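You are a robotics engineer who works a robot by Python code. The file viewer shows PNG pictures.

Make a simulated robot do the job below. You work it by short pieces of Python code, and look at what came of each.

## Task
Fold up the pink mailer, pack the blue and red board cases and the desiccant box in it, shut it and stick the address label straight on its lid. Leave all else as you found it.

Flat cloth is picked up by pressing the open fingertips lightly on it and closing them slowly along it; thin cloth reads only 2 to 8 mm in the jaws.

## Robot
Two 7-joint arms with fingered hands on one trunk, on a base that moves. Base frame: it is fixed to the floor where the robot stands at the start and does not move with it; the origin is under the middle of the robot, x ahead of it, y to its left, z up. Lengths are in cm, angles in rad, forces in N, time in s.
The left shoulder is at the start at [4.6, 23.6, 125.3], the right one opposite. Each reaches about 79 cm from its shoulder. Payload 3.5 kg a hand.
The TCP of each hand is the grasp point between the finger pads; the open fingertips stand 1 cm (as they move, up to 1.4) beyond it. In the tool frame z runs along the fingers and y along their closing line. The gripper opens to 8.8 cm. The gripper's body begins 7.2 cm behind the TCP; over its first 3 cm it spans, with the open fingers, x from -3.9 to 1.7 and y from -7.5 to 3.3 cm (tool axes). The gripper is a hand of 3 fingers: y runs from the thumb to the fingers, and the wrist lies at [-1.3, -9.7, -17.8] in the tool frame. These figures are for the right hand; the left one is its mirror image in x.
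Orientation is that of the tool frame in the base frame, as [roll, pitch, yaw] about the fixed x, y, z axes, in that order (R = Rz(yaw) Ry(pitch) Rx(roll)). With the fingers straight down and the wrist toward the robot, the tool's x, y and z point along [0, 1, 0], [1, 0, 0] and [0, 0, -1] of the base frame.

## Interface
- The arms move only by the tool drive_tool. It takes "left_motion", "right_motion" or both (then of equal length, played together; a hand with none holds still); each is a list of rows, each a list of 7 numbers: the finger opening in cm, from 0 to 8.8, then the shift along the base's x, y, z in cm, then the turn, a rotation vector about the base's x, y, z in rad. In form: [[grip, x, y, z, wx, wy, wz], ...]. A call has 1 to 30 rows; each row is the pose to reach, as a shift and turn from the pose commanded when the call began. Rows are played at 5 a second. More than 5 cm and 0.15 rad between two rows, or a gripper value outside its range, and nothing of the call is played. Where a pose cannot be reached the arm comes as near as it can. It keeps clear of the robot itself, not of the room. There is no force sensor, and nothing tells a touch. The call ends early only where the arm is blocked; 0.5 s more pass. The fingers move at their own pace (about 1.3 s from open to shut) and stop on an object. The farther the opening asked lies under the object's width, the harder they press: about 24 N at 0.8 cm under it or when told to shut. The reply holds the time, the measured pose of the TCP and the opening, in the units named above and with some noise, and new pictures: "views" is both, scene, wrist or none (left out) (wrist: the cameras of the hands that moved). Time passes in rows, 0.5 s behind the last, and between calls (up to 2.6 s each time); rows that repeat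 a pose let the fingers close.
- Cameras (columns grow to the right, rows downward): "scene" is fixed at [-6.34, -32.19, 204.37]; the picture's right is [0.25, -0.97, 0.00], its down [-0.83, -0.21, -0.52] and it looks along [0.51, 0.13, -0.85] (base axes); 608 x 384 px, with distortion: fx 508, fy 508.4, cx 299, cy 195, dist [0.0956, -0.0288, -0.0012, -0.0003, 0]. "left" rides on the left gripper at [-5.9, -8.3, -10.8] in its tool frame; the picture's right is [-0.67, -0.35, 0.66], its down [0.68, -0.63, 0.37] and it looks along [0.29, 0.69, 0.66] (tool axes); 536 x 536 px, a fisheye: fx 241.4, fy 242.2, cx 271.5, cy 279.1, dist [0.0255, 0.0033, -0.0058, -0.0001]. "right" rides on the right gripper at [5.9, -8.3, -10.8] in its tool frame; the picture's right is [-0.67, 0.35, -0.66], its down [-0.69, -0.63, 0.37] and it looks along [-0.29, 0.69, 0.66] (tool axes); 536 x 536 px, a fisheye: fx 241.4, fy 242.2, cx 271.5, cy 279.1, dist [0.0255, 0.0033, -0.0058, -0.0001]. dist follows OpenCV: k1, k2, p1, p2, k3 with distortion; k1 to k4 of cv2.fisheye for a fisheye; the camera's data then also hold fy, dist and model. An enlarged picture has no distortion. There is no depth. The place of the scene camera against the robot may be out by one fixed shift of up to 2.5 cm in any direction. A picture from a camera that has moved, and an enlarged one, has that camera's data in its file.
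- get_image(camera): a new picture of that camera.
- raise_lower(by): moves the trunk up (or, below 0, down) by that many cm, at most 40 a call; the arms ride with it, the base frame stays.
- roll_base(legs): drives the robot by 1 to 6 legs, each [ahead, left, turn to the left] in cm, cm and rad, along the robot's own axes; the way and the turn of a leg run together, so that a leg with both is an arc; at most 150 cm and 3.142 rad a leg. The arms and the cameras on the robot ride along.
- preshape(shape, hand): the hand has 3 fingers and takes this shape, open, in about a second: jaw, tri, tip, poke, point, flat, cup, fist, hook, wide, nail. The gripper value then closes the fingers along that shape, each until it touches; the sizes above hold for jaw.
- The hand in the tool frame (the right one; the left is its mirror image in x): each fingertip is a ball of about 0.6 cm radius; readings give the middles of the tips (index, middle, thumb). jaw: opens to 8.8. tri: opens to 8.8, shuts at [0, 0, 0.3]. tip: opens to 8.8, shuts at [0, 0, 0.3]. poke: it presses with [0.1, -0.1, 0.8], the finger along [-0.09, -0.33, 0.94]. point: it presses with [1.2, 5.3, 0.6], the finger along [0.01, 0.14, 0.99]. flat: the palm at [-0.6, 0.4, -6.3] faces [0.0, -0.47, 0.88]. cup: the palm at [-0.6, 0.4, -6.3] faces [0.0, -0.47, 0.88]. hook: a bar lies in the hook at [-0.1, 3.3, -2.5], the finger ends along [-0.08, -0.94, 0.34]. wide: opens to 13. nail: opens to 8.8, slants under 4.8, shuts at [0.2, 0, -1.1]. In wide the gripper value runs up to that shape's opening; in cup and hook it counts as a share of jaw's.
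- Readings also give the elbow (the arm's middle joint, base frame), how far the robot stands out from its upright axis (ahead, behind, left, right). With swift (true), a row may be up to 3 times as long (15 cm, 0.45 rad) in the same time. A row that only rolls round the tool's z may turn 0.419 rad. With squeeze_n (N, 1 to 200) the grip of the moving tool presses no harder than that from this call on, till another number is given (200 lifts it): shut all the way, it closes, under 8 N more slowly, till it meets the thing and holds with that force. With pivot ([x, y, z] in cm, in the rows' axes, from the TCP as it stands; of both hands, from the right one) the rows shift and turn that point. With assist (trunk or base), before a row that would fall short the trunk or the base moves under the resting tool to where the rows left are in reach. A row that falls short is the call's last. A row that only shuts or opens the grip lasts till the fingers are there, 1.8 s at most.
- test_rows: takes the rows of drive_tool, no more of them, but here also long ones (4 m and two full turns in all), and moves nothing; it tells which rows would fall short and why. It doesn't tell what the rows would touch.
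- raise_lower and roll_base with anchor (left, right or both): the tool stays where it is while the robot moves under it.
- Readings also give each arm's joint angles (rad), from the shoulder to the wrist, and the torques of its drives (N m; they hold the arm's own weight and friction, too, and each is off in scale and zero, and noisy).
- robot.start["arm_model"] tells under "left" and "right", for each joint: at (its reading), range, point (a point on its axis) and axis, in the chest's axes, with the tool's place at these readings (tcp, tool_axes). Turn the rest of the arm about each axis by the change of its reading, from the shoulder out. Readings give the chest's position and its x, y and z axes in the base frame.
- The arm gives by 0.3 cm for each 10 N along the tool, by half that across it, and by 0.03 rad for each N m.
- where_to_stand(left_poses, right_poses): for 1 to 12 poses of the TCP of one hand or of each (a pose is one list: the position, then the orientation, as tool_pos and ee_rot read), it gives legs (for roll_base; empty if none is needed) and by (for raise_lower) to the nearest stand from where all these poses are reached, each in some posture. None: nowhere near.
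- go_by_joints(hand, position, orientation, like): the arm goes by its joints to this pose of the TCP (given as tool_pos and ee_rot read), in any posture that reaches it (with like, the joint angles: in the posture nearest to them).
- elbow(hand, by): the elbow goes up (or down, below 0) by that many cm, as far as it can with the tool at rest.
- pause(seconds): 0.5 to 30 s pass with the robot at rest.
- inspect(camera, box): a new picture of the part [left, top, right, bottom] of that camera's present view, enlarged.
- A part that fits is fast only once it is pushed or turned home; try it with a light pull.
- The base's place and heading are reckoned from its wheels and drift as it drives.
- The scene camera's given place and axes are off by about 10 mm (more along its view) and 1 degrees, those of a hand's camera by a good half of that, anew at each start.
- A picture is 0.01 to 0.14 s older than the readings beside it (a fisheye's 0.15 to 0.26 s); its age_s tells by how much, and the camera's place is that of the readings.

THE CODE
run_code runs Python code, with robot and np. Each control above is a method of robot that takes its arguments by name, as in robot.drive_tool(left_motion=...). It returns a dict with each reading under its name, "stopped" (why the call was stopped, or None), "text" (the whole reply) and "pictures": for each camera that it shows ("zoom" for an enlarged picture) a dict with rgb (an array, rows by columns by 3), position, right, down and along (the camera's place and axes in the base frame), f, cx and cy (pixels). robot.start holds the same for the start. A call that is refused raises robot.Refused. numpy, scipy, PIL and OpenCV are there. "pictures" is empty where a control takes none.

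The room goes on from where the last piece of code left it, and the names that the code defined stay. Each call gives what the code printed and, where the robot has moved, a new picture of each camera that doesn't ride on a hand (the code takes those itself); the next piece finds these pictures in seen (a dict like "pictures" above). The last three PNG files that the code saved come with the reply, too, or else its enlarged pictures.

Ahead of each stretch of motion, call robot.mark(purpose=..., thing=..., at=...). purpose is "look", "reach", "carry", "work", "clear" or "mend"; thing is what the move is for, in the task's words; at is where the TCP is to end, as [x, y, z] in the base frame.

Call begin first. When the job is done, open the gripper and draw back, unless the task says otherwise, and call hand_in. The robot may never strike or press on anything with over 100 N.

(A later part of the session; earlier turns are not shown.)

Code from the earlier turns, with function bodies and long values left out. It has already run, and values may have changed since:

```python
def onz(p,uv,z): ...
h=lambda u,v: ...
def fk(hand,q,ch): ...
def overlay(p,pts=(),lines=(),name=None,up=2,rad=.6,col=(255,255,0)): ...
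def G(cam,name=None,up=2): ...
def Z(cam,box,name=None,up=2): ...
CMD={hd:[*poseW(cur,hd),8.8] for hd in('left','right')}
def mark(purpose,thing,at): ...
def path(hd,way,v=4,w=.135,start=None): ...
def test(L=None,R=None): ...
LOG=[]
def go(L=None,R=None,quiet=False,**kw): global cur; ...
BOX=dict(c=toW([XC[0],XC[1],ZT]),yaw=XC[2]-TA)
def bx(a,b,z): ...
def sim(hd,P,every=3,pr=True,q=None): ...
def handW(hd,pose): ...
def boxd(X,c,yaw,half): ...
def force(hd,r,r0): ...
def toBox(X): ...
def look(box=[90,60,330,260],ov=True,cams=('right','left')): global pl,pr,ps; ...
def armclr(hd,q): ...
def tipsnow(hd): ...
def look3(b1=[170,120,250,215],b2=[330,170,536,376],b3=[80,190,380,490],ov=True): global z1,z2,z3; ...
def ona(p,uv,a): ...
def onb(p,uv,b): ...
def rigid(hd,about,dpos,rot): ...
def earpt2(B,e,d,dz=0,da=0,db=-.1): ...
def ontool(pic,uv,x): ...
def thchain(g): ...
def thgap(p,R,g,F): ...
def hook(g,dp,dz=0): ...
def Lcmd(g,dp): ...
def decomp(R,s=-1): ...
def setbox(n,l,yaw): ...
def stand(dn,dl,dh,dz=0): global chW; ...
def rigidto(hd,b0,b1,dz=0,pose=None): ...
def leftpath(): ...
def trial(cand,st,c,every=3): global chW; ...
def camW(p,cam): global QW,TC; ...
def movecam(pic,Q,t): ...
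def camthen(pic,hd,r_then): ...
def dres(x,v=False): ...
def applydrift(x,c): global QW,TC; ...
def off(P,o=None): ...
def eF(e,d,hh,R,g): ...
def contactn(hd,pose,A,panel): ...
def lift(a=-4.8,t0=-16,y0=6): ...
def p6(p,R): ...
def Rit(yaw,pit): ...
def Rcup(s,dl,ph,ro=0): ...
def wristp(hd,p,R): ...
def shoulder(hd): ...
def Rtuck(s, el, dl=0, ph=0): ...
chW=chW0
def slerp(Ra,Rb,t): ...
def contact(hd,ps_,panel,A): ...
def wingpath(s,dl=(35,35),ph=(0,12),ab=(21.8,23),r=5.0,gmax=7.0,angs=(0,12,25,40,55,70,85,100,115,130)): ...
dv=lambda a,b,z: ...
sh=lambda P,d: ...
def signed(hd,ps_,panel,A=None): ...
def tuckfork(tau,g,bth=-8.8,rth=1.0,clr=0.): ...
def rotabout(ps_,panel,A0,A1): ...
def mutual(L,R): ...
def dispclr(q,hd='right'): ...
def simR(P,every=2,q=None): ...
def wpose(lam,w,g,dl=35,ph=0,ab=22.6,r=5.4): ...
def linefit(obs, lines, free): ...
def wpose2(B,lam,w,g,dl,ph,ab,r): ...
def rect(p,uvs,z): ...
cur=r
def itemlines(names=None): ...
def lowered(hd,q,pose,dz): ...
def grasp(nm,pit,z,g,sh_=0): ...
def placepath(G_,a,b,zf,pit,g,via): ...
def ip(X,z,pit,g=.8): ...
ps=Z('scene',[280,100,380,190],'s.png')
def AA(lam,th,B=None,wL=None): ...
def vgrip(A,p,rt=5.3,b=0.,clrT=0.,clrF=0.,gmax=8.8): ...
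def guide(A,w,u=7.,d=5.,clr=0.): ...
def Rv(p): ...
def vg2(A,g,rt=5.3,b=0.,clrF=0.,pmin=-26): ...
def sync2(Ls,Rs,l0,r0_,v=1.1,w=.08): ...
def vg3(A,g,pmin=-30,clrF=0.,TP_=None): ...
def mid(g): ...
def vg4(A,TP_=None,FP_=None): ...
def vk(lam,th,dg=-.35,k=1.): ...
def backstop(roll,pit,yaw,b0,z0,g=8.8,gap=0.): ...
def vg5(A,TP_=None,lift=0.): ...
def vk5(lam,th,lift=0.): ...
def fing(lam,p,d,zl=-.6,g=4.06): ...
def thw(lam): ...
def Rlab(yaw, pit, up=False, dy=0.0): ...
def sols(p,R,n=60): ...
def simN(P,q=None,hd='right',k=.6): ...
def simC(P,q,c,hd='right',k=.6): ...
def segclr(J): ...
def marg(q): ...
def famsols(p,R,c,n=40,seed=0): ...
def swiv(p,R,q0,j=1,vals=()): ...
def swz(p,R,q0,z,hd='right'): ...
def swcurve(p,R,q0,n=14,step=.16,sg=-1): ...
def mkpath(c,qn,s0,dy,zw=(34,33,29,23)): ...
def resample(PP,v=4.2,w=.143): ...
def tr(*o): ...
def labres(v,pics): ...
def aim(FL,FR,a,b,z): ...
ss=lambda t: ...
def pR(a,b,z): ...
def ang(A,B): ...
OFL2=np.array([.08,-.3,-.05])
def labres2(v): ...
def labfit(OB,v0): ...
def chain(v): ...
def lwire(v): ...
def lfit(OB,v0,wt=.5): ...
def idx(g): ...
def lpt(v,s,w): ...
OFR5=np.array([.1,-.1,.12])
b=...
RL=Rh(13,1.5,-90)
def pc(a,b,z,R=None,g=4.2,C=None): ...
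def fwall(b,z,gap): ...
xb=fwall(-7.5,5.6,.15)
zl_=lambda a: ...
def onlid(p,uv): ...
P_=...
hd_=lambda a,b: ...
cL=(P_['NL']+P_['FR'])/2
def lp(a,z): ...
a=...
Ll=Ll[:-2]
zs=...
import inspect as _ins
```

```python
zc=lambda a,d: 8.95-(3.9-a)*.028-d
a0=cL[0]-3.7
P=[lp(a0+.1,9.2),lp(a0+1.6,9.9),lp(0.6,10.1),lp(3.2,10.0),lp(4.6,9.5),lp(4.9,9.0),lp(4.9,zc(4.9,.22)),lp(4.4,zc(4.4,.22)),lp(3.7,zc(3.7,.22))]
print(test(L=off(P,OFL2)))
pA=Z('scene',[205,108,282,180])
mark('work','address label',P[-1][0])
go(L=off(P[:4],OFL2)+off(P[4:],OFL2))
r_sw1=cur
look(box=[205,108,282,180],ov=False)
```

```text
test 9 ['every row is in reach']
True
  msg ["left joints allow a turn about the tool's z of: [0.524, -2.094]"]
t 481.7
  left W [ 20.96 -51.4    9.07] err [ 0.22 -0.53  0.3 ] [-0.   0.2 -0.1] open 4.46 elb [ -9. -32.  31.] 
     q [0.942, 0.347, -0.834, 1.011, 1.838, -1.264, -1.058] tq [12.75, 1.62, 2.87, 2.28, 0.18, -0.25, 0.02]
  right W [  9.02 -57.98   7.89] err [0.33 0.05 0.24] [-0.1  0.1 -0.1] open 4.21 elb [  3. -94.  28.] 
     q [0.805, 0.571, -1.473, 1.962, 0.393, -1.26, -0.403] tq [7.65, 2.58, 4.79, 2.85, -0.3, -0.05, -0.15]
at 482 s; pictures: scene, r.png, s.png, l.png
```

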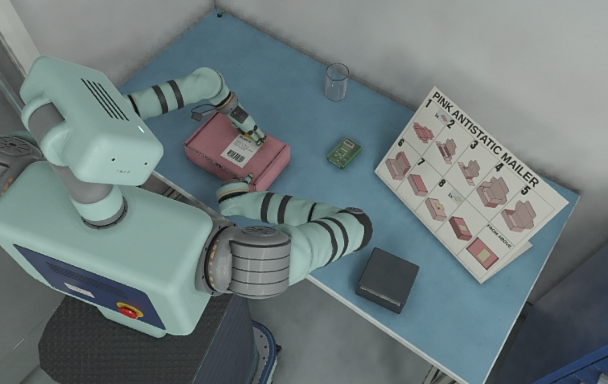

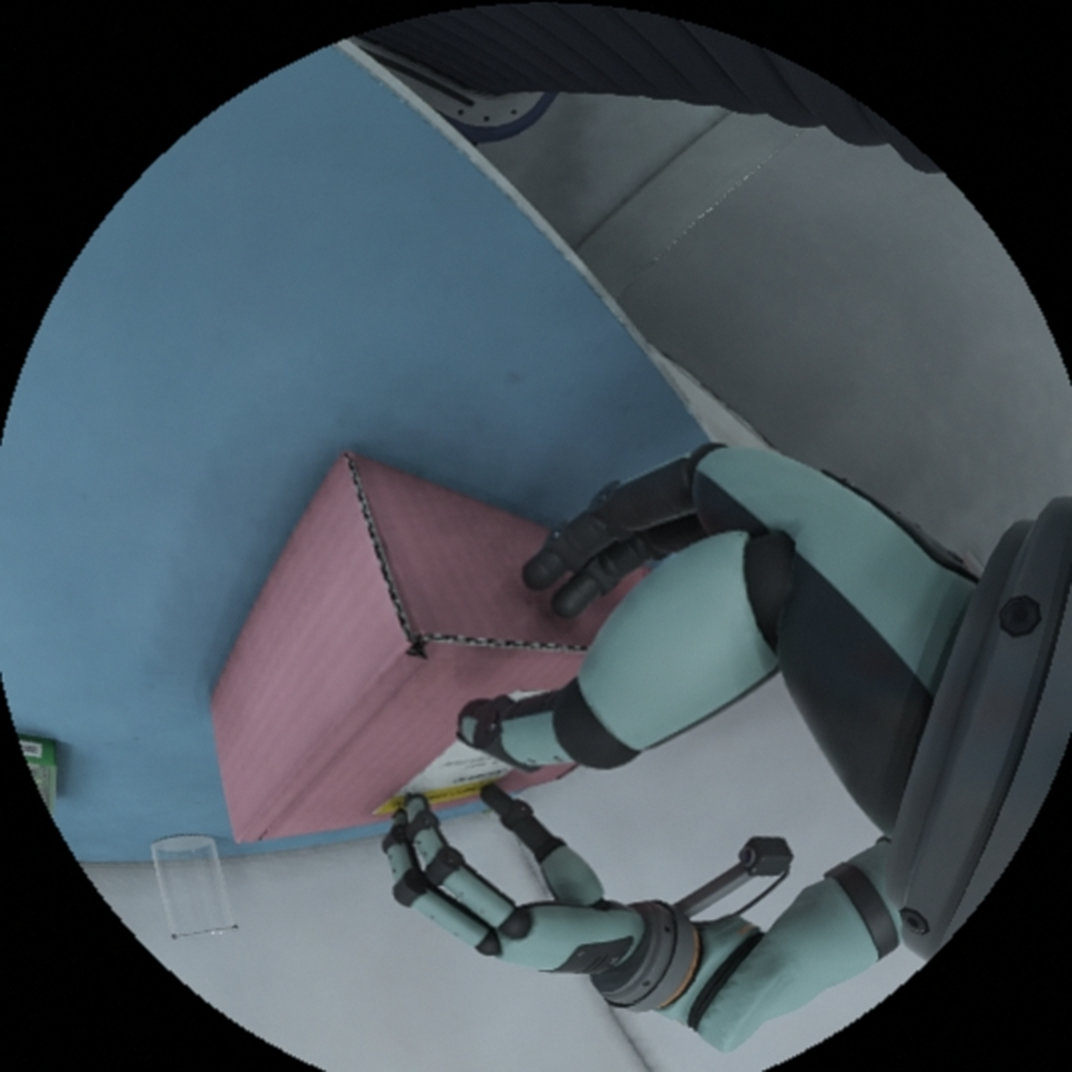

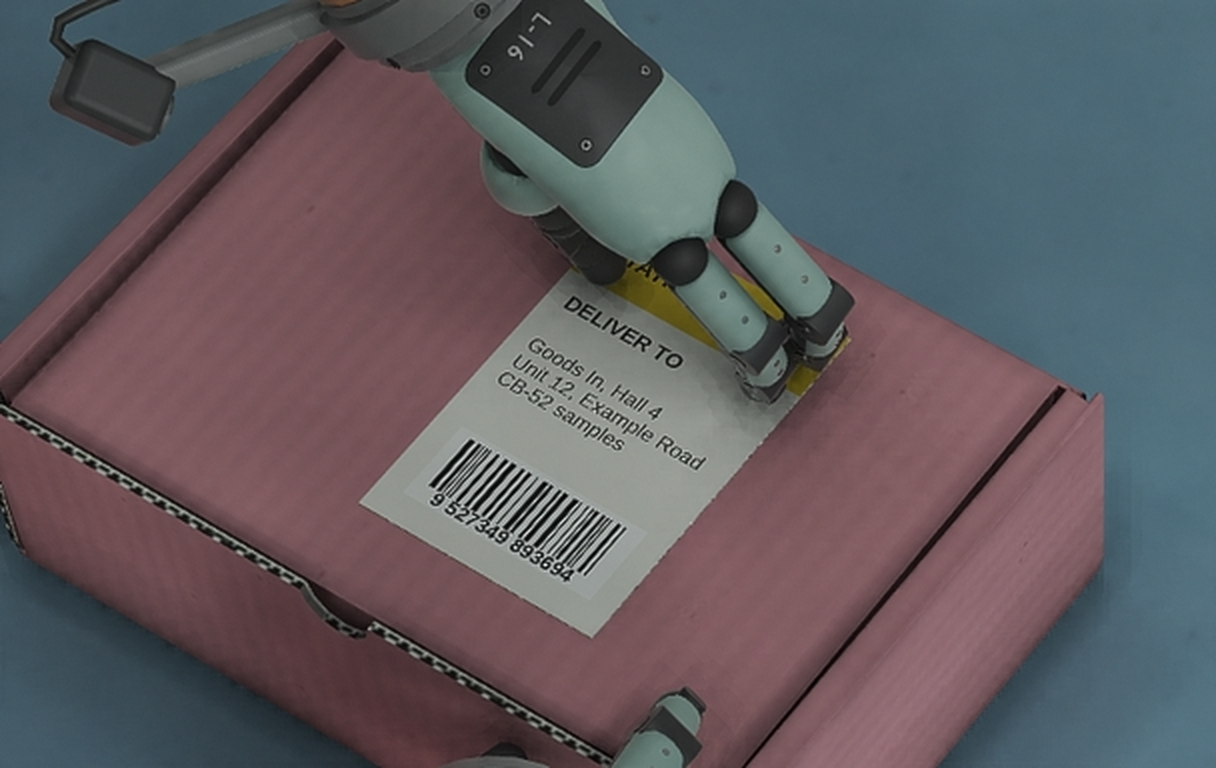

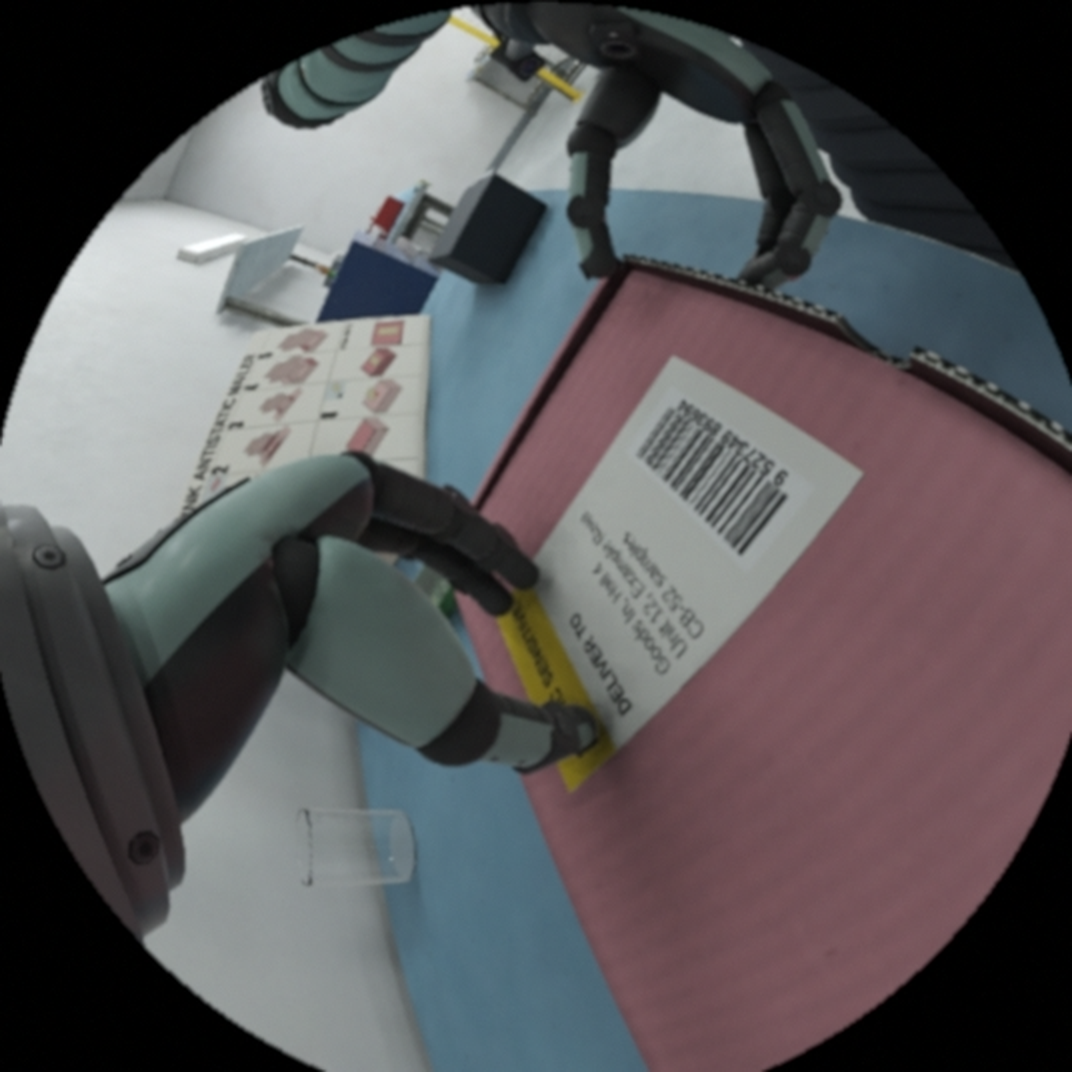

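```python
for r in LOG[-14:]:
    if 'left_tool_pos' in r:
        q=r['left_joint angles'];p,R,P_,A=fk('left',q,chW(r))
        print(r['time_s'],np.round(r['left_tool_pos'],2),np.round(q,3),np.round(r['left_joint torques'],2),np.round(force('left',r_sw1,r),1))
```

```text
446.1 [81.36 11.36 93.43] [ 0.78  0.46 -0.47  1.18  1.76 -1.45 -1.14] [15.26  3.25  2.91  4.11  0.31  0.22  0.01] [-4.6  2.7  7.9]
450.8 [81.4  11.59 93.35] [ 0.78  0.47 -0.47  1.2   1.76 -1.45 -1.13] [14.31  3.63  3.48  4.04  0.29  0.24  0.02] [-5.7  3.5  8. ]
451.9 [81.4  11.59 93.35] [ 0.78  0.47 -0.47  1.2   1.76 -1.45 -1.13] [14.71  3.77  3.29  3.3   0.26  0.23  0.04] [-3.1  3.4  6.3]
453.8 [78.02  2.1  89.04] [ 0.81  0.27 -0.58  1.09  1.6  -1.32 -1.12] [ 9.64  2.66  1.11  0.7  -0.74 -0.3  -0.12] [ 1.3  1.  -7. ]
456.6 [78.01  2.06 89.01] [ 0.81  0.26 -0.58  1.08  1.6  -1.32 -1.12] [10.05  1.97  1.22  1.8  -0.28 -0.26 -0.01] [-1.8  0.3 -4. ]
462.3 [78.02  2.08 88.99] [ 0.81  0.27 -0.58  1.08  1.6  -1.32 -1.12] [10.78  2.02  0.95  1.8  -0.44 -0.19  0.01] [-0.5  0.2 -4. ]
466.5 [81.74 12.22 93.48] [ 0.82  0.47 -0.48  1.13  1.82 -1.51 -1.15] [14.8   3.92  3.02  3.6   0.25  0.29 -0.02] [-4.1  3.6  7. ]
467.7 [81.75 12.21 93.48] [ 0.82  0.47 -0.48  1.13  1.82 -1.51 -1.15] [14.97  4.21  3.41  3.98  0.38  0.27 -0.02] [-5.8  4.3  9. ]
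470.2 [77.26  2.47 89.02] [ 0.94  0.34 -0.82  1.01  1.82 -1.28 -1.05] [ 9.69  2.66  0.6   0.82 -0.65 -0.26 -0.03] [ 0.6  0.9 -6.8]
472.4 [77.28  2.27 89.01] [ 0.94  0.34 -0.82  1.01  1.82 -1.28 -1.05] [10.03  1.68  0.79  0.39 -0.43 -0.2   0.02] [ 3.7 -0.8 -8.7]
474.6 [77.31  2.31 88.99] [ 0.94  0.34 -0.82  1.    1.82 -1.28 -1.05] [ 9.58  1.94  0.44  0.86 -0.28 -0.25 -0.02] [ 0.6 -0.1 -7.2]
476.1 [77.42  2.38 90.11] [ 0.94  0.36 -0.81  1.04  1.84 -1.3  -1.02] [15.76  1.99  4.01  2.91  0.36  0.23 -0.02] [2.5 0.3 3.9]
479.4 [70.41  4.82 88.83] [ 0.78  0.52 -0.89  1.44  1.72 -1.21 -0.84] [ 8.3   3.79  0.51 -0.15 -0.77 -0.4  -0.08] [ 0.2  2.7 -8.6]
481.7 [77.33  2.2  89.07] [ 0.94  0.35 -0.83  1.01  1.84 -1.26 -1.06] [12.75  1.62  2.87  2.28  0.18 -0.25  0.02] [0. 0. 0.]
at 482 s; pictures: none, as the robot has not moved
```

```python
def lp2(a,z): return (bx(a,cL[1]+.2,z),RL,4.5)
P=[lp2(a,zc(a,.27)) for a in (3.0,1.9,.7,-.5,-1.7,-2.8,-3.7,-4.3)]+[lp2(-4.4,9.2),lp2(-4.4,10.2)]
print(test(L=off(P,OFL2)))
mark('work','address label',P[-3][0])
go(L=off(P,OFL2))
look(box=[205,108,282,180],ov=False)
```

```text
test 10 ['every row is in reach']
True
  msg ["left joints allow a turn about the tool's z of: [3.665, -2.094]"]
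t 484.1
  left W [ 12.66 -51.32  10.31] err [ 0.02 -0.45  0.06] [-0.2  0.2 -0.1] open 4.41 elb [-15. -26.  29.] 
     q [0.775, 0.569, -0.88, 1.536, 1.724, -1.229, -0.777] tq [13.45, 2.16, 4.12, 2.51, 0.3, 0.12, 0.03]
  right W [  9.03 -57.95   7.88] err [0.34 0.08 0.23] [-0.1  0.1 -0.1] open 4.21 elb [  3. -94.  28.] 
     q [0.805, 0.571, -1.473, 1.962, 0.394, -1.26, -0.403] tq [7.62, 2.01, 4.71, 3.0, -0.3, -0.09, -0.16]
at 484 s; pictures: scene, r.png, s.png, l.png
```

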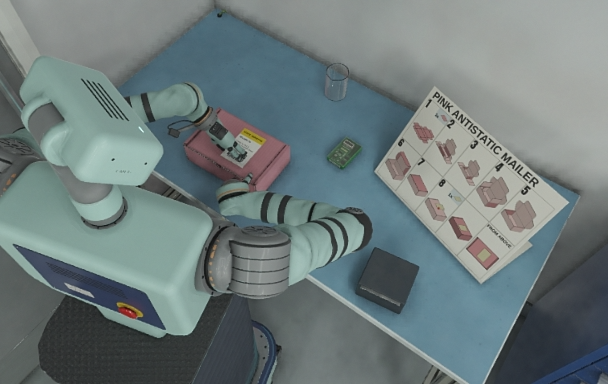

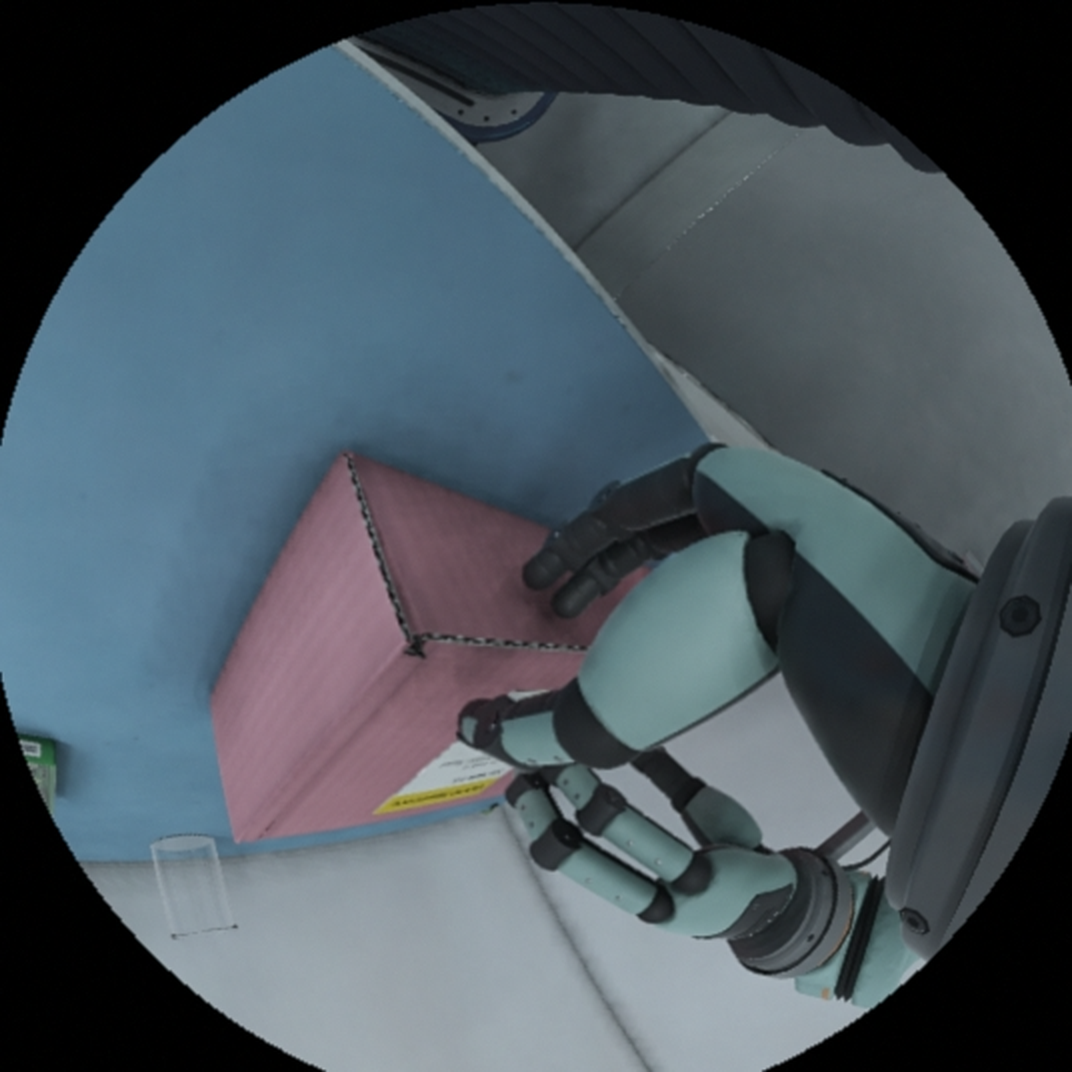

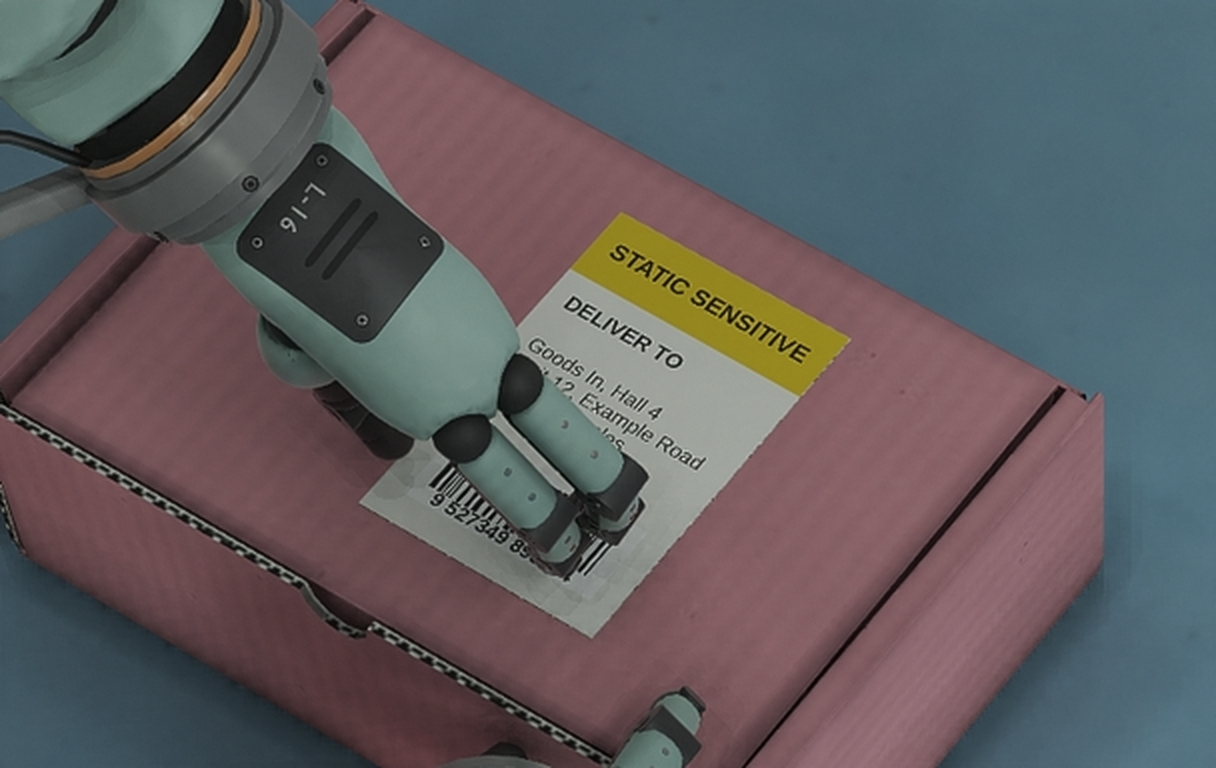

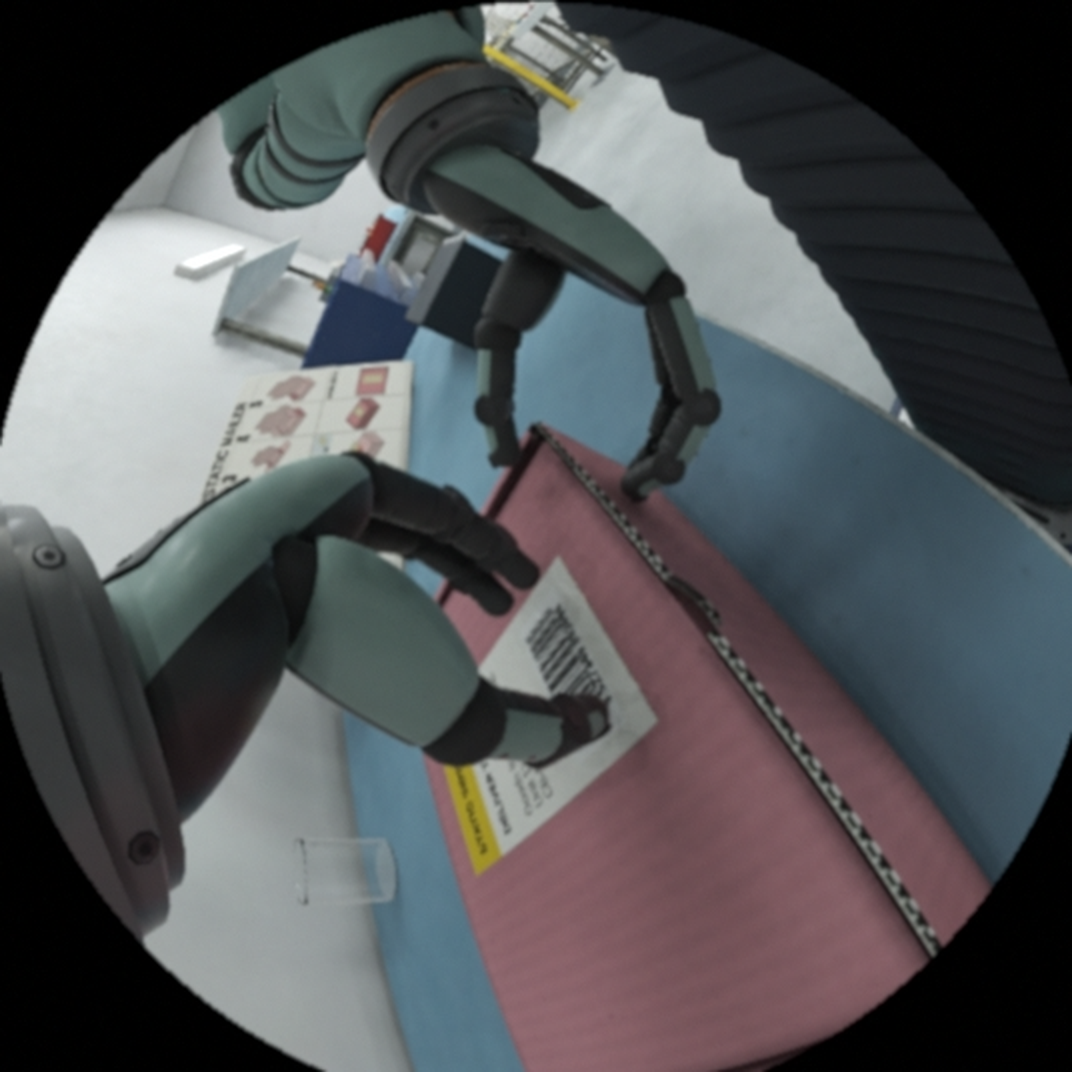

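```python
pL0=CMD['left'][0]+OFL2; pR0=CMD['right'][0]+OFR5
RLc=CMD['left'][1]; RRc=CMD['right'][1]
Ll=path('left',[(pL0+[0,.5,3],None,5.5,3),(pL0+[0.5,3.5,8.5],None,7.5,3.3),(np.array([14.,-41.,25.]),None,8.8,3.3)],start=(pL0,RLc,4.5))
Rr=path('right',[(pR0+[-1.0,-.4,1.0],None,5.0,1.5),(pR0+[-1.8,-2.5,4.5],None,6.5,2.5),(pR0+[-1.5,-7,10],None,8.8,3.5),(np.array([8.,-71.,22.]),None,8.8,3.5)],start=(pR0,RRc,4.2))
print(len(Ll),len(Rr))
print('mutual',mutual(Ll,Rr))
def boxgap(hd,P):
    o=[]
    for p in P:
        S,_=handW(hd,p); o.append((boxd(S[:,:3],np.array([BOX['c'][0]+.4,BOX['c'][1],4.05]),BOX['yaw'],np.array([8.2,13.2,4.05]))-S[:,3]).min())
    return np.round(o,1)
print('L box',boxgap('left',[(pL0,RLc,4.5)]+Ll)); print('R box',boxgap('right',[(pR0,RRc,4.2)]+Rr))
qs=sim('left',Ll,every=2); print([armclr('left',q) for q in qs[::2]])
qs=sim('right',Rr,every=2)
test(L=off(Ll,OFL2),R=off(Rr,OFR5))
```

```text
7 9
mutual [ 5.6  6.7  8.7 10.8 13.3 16.1 19.6 20.7 22. ]
L box [ 1.2  2.7  4.2  6.9  9.7 11.8 13.9 16. ]
R box [ 0.8  2.   2.6  3.5  4.2  5.4  6.7  8.   9.7 11.7]
  1 [ 0.81  0.61 -0.87  1.59  1.77 -1.27 -0.72] err 0.0 0.00 elb [-14. -25.  30.] wr [ 10. -41.  31.]
  3 [ 0.88  0.71 -0.82  1.64  1.91 -1.35 -0.67] err 0.0 0.00 elb [-14. -23.  33.] wr [ 10. -38.  36.]
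  5 [ 0.93  0.82 -0.76  1.62  2.08 -1.44 -0.7 ] err 0.0 0.00 elb [-15. -20.  36.] wr [ 11. -33.  40.]
  6 [ 0.96  0.86 -0.74  1.6   2.16 -1.5  -0.72] err 0.0 0.00 elb [-15. -20.  38.] wr [ 11. -31.  42.]
['handle 12.7 post 17.8 maxl -25.5', 'handle 11.0 post 16.0 maxl -23.7', 'handle 8.7 post 13.9 maxl -21.4', 'handle 6.8 post 12.5 maxl -19.6']
  1 [ 0.79  0.63 -1.45  2.1   0.43 -1.36 -0.38] err 0.0 0.00 elb [  3. -96.  29.] wr [ -4. -68.  25.]
  3 [ 0.81  0.73 -1.42  2.26  0.52 -1.43 -0.37] err 0.0 0.00 elb [  4. -98.  31.] wr [ -5. -71.  28.]
  5 [ 0.84  0.87 -1.37  2.41  0.61 -1.46 -0.36] err 0.0 0.00 elb [   4. -101.   34.] wr [ -4. -74.  32.]
  7 [ 0.85  1.05 -1.33  2.51  0.65 -1.39 -0.39] err 1.0 0.02 elb [   3. -105.   38.] wr [ -3. -78.  34.]
  8 [ 0.85  1.16 -1.29  2.51  0.68 -1.33 -0.42] err 3.3 0.08 elb [   2. -108.   40.] wr [ -2. -80.  35.]
test 9 ['right hand would fall short: row 8, 9 (row 8: joint 4 at its end (1 is at the shoulder); short by 0.9 cm and 0.0 rad; the last pose is in reach with the trunk moved by 5.0 cm; with assist the robot looks for a place from which the rows are in reach)']
at 484 s; pictures: scene
```

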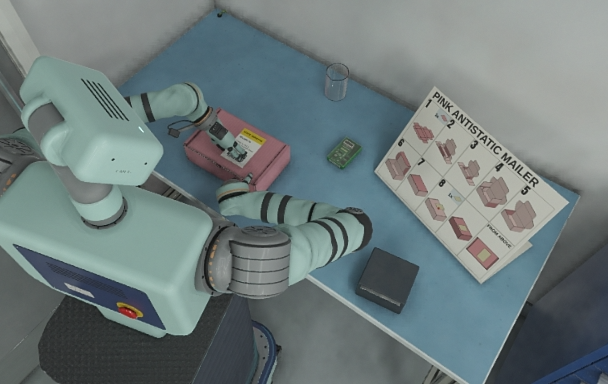

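```python
Ll=path('left',[(pL0+[0,.4,3],None,5.5,3),(pL0+[0.8,3.0,8.5],None,7.5,3.3),(np.array([15.5,-43.,25.]),None,8.8,2.6)],start=(pL0,RLc,4.5))
Rr=path('right',[(pR0+[-1.0,-.4,1.0],None,5.0,1.5),(pR0+[-1.5,-2.7,4.5],None,6.5,2.5),(pR0+[0,-7.5,9.5],None,8.8,3.7),(np.array([12.5,-72.,21.]),None,8.8,4.3)],start=(pR0,RRc,4.2))
print(len(Ll),len(Rr))
mu=mutual(Ll,Rr);print('mutual',mu)
gl=boxgap('left',Ll);gr=boxgap('right',Rr);print(gl,gr)
qs=sim('left',Ll,every=3); print([armclr('left',q) for q in qs[-2:]])
qs=sim('right',Rr,every=3)
ok=test(L=off(Ll,OFL2),R=off(Rr,OFR5))
if ok and mu.min()>3 and gr.min()>1.2:
    mark('clear','pink mailer',Ll[-1][0])
    go(L=off(Ll,OFL2),R=off(Rr,OFR5))
    look(box=[180,95,300,205],ov=False)
```

```text
8 7
mutual [ 5.6  6.6  8.6 10.4 12.4 15.4 19.  20.6]
[ 2.7  4.2  6.9  9.7 11.2 12.8 14.4 16. ] [ 2.   2.5  3.2  4.   5.5  7.6 10.9]
  2 [ 0.85  0.65 -0.85  1.61  1.83 -1.31 -0.69] err 0.0 0.00 elb [-14. -24.  32.] wr [ 10. -39.  33.]
  5 [ 0.94  0.75 -0.79  1.6   2.02 -1.42 -0.68] err 0.0 0.00 elb [-13. -22.  36.] wr [ 12. -35.  39.]
  7 [ 1.    0.8  -0.76  1.55  2.13 -1.49 -0.7 ] err 0.0 0.00 elb [-13. -21.  38.] wr [ 13. -33.  42.]
['handle 8.9 post 13.5 maxl -21.4', 'handle 8.6 post 13.1 maxl -21.1']
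  2 [ 0.8   0.68 -1.44  2.18  0.47 -1.4  -0.37] err 0.0 0.00 elb [  3. -97.  30.] wr [ -4. -70.  26.]
  5 [ 0.88  1.07 -1.35  2.43  0.62 -1.25 -0.46] err 0.0 0.00 elb [   4. -105.   38.] wr [ -1. -78.  33.]
  6 [ 0.91  1.23 -1.33  2.46  0.66 -1.09 -0.54] err 0.0 0.00 elb [   2. -109.   42.] wr [  1. -81.  35.]
test 8 ['every row is in reach']
  msg ["left joints allow a turn about the tool's z of: [3.491, -2.618]", "right joints allow a turn about the tool's z of: [2.094, -2.967]"]
t 486.8
  left W [ 15.49 -43.21  25.13] err [ 0.07 -0.51  0.08] [-0.3  0.3 -0.1] open 8.79 elb [-13. -21.  38.] 
     q [1.005, 0.803, -0.766, 1.559, 2.133, -1.487, -0.695] tq [14.41, 4.8, 5.31, 1.91, 0.23, 0.24, 0.05]
  right W [ 12.02 -71.91  20.97] err [-0.38 -0.01  0.09] [-0.1  0.1 -0.1] open 8.03 elb [   2. -109.   42.] 
     q [0.916, 1.227, -1.332, 2.475, 0.663, -1.122, -0.518] tq [6.93, 7.68, 4.7, 2.0, -0.29, -0.04, -0.14]
at 489 s; pictures: scene, r.png, s.png, l.png
```

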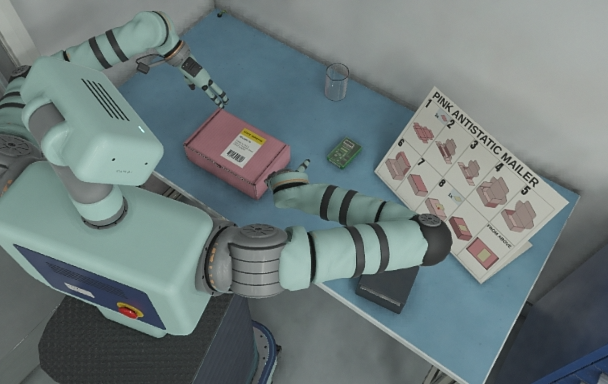

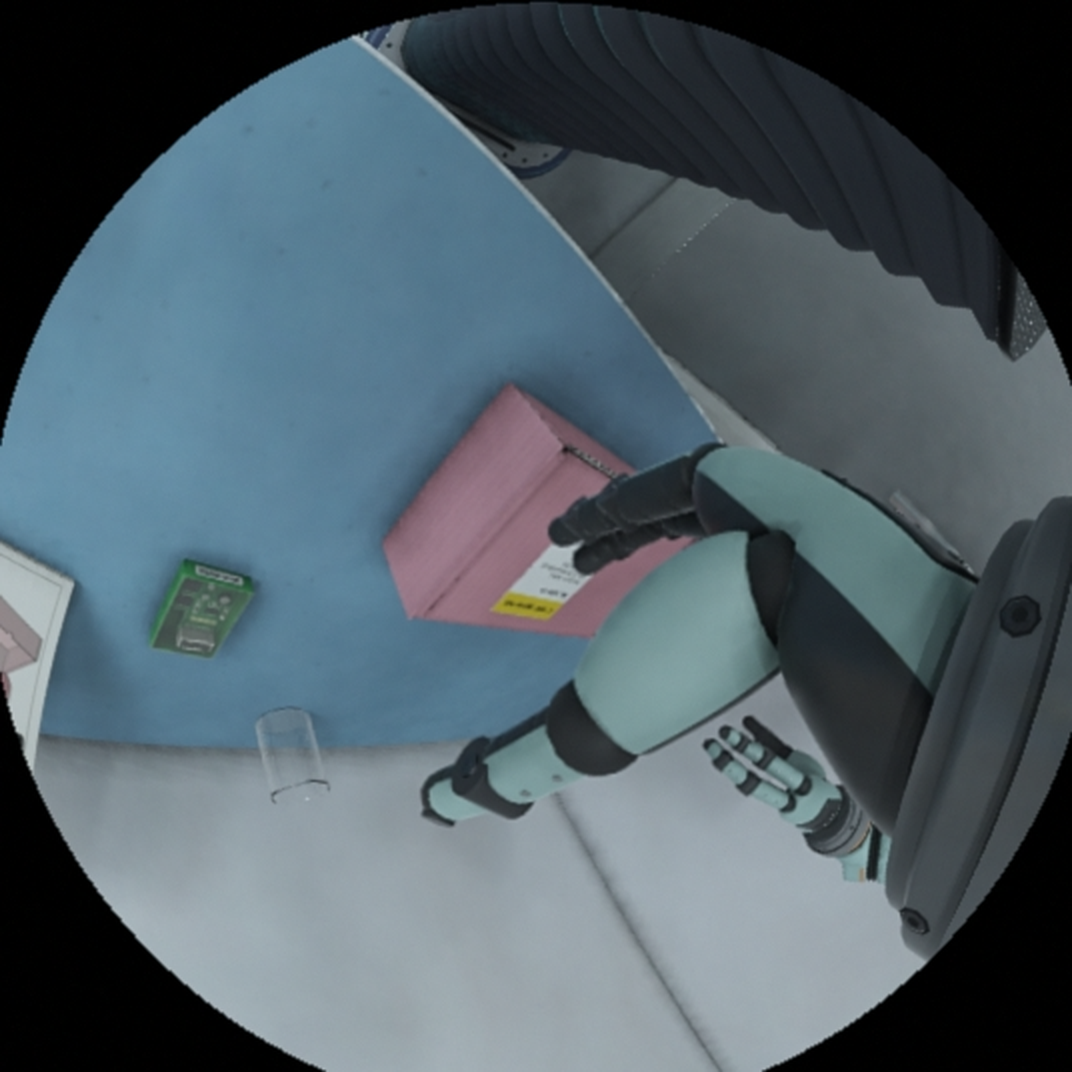

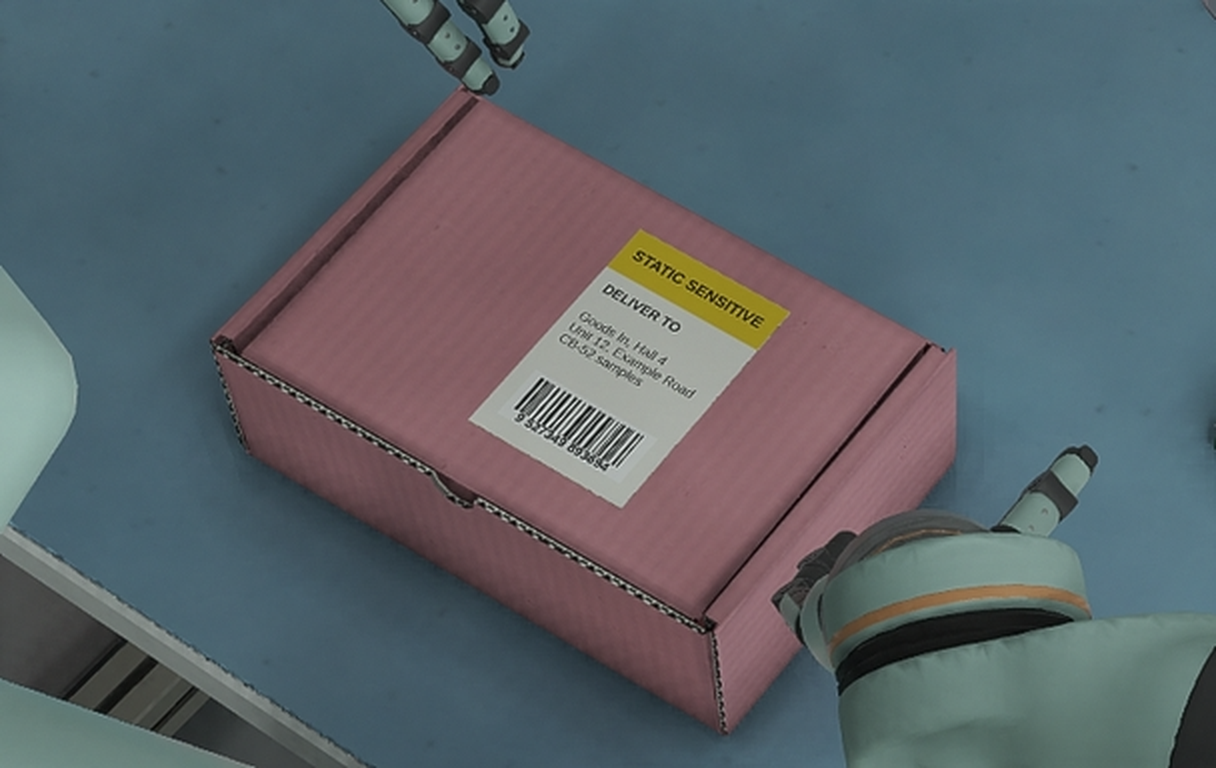

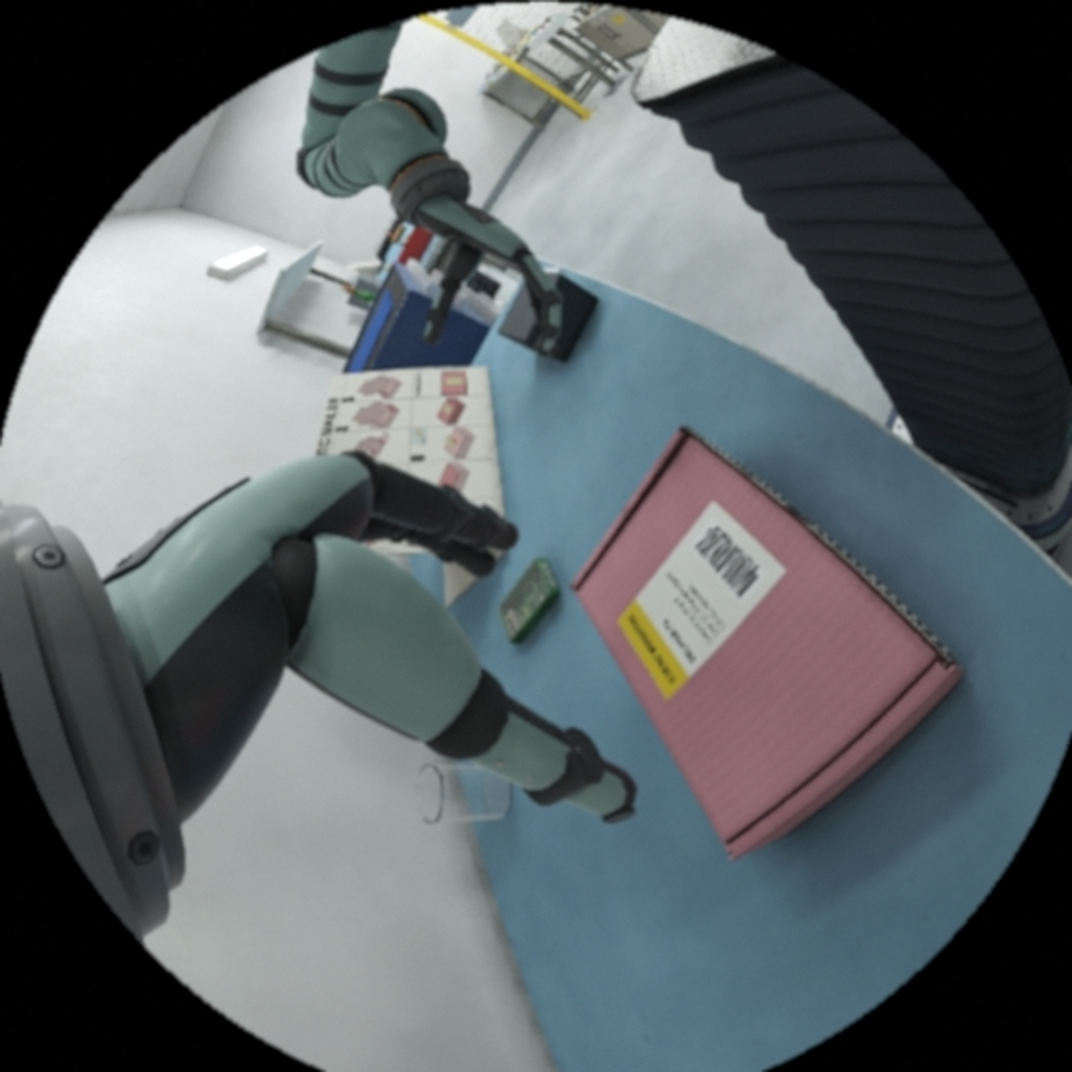

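```python
from PIL import Image
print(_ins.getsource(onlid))
print(ps['rgb'].shape)
h,w=ps['rgb'].shape[:2]; s=w/1216
pts={'lab_bl':(640,229),'lab_br':(790,312),'lab_fr':(622,508),'lab_fl':(469,419),'lid_bl':(478,98),'lid_br':(925,343),'fw_l':(222,347),'fw_r':(708,628)}
Q={k:np.array(onlid(ps,(u*s,v*s))) for k,(u,v) in pts.items()}
for k in Q: print(k,np.round(Q[k],2))
ang=lambda a,b: np.degrees(np.arctan2(Q[b][1]-Q[a][1],Q[b][0]-Q[a][0]))
print('label back',ang('lab_br','lab_bl')-90,'label front',ang('lab_fr','lab_fl')-90,'label left',ang('lab_fl','lab_bl'),'label right',ang('lab_fr','lab_br'))
print('lid back',ang('lid_br','lid_bl')-90,'front wall',ang('fw_r','fw_l')-90)
a=robot.start['pictures']['scene']['rgb']; b=G('scene')['rgb']
Image.fromarray(np.vstack([a,b]).astype('uint8')).resize((1216,1536),Image.LANCZOS).save('cmp.png')
```

```text
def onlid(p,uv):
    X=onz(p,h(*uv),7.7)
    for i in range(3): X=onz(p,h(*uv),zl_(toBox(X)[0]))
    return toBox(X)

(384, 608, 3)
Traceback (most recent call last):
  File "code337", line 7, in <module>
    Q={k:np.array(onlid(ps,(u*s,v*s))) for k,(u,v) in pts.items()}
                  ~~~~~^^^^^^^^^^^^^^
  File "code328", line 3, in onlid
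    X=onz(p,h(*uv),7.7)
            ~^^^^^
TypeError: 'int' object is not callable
at 489 s; pictures: none, as the robot has not moved
```

```python
def _bp(p,u,v,z):
    d=np.array(p['along'])+np.array(p['right'])*(u-p['cx'])/p['f']+np.array(p['down'])*(v-p['cy'])/p['f']
    o=np.array(p['position']); return o+d*(z-o[2])/d[2]
Q={k:_bp(ps,(u+.5)*.5-.5,(v+.5)*.5-.5,87.8) for k,(u,v) in pts.items()}
ang=lambda a,b: np.degrees(np.arctan2(Q[b][1]-Q[a][1],Q[b][0]-Q[a][0]))
print('label back %.1f front %.1f left %.1f right %.1f'%(ang('lab_br','lab_bl')-90,ang('lab_fr','lab_fl')-90,ang('lab_fl','lab_bl'),ang('lab_fr','lab_br')))
print('lid back %.1f front wall %.1f  lid left %.1f lid right %.1f'%(ang('lid_br','lid_bl')-90,ang('fw_r','fw_l')-90,ang('fw_l','lid_bl'),ang('fw_r','lid_br')))
a_=robot.start['pictures']['scene']['rgb']; b_=robot.get_image(camera='scene')['pictures']['scene']['rgb']
Image.fromarray(np.vstack([a_,b_]).astype('uint8')).resize((1216,1536),Image.LANCZOS).save('cmp.png')
```

```text
label back 1.6 front 1.6 left 2.8 right 2.8
lid back 1.6 front wall 2.1  lid left 0.6 lid right 4.9
at 491 s; pictures: cmp.png
```

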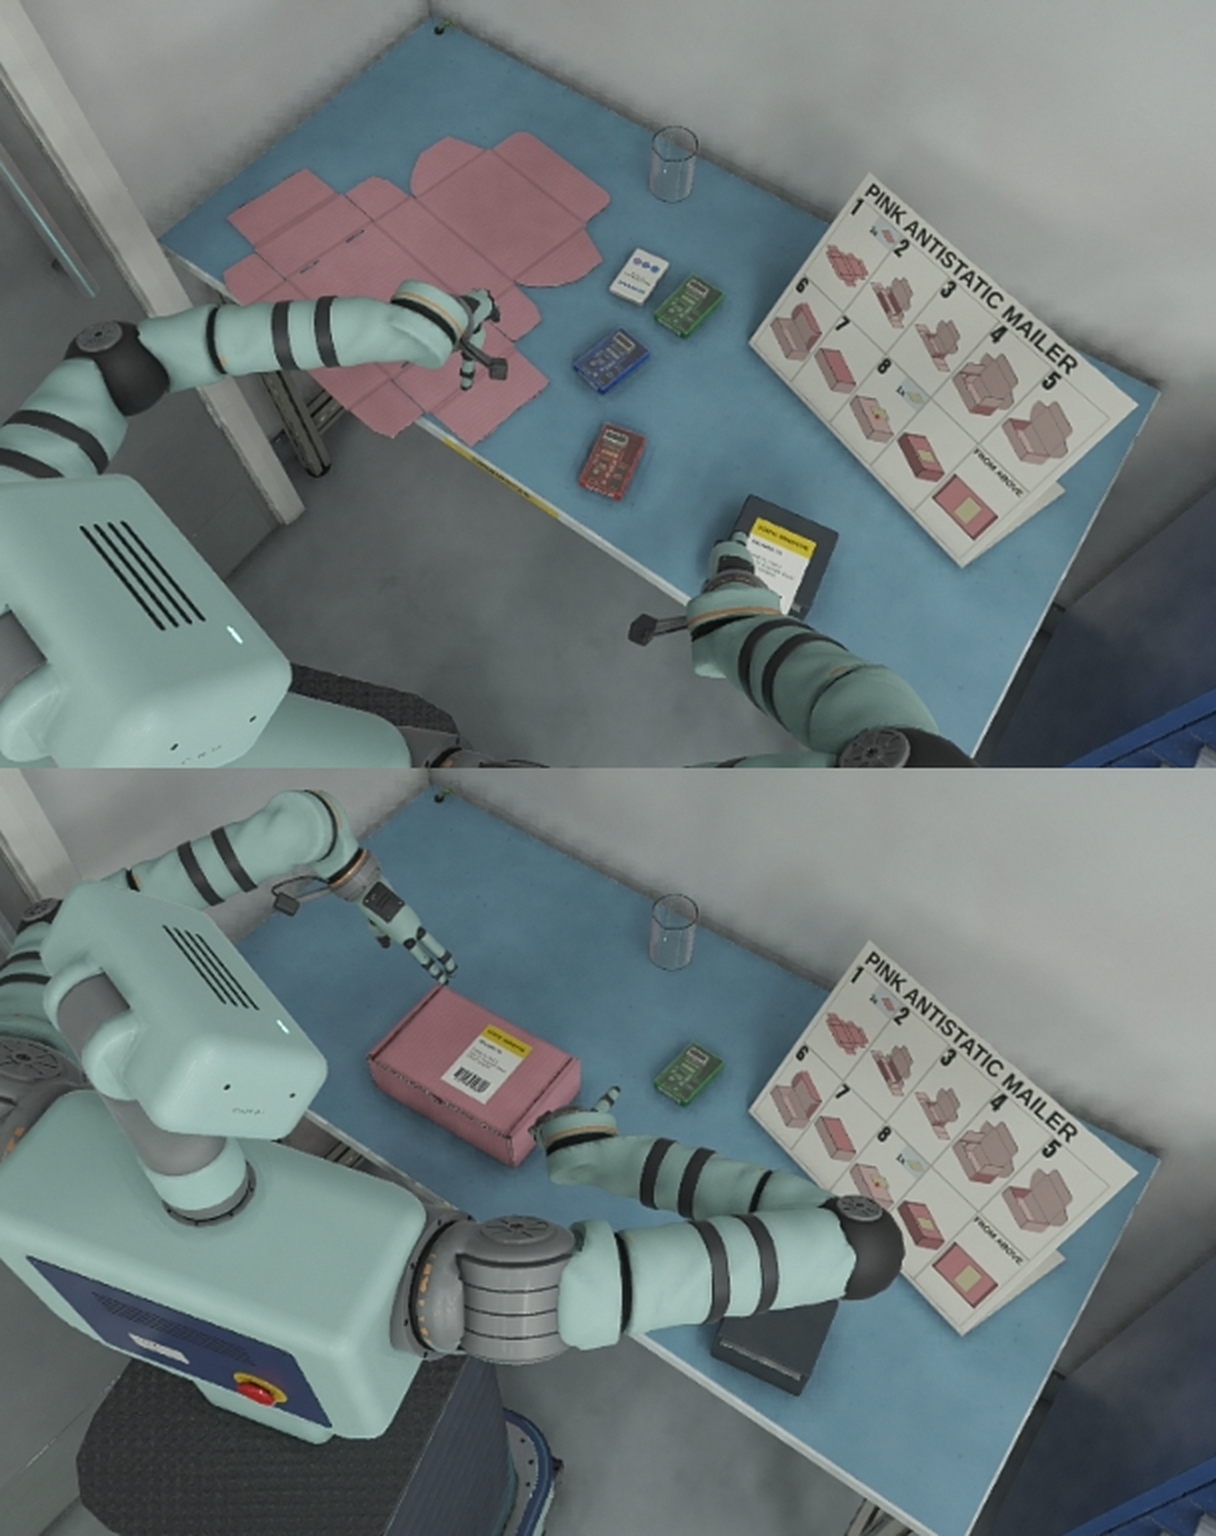

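Request:
hand_in()

```text
Handed in.
```

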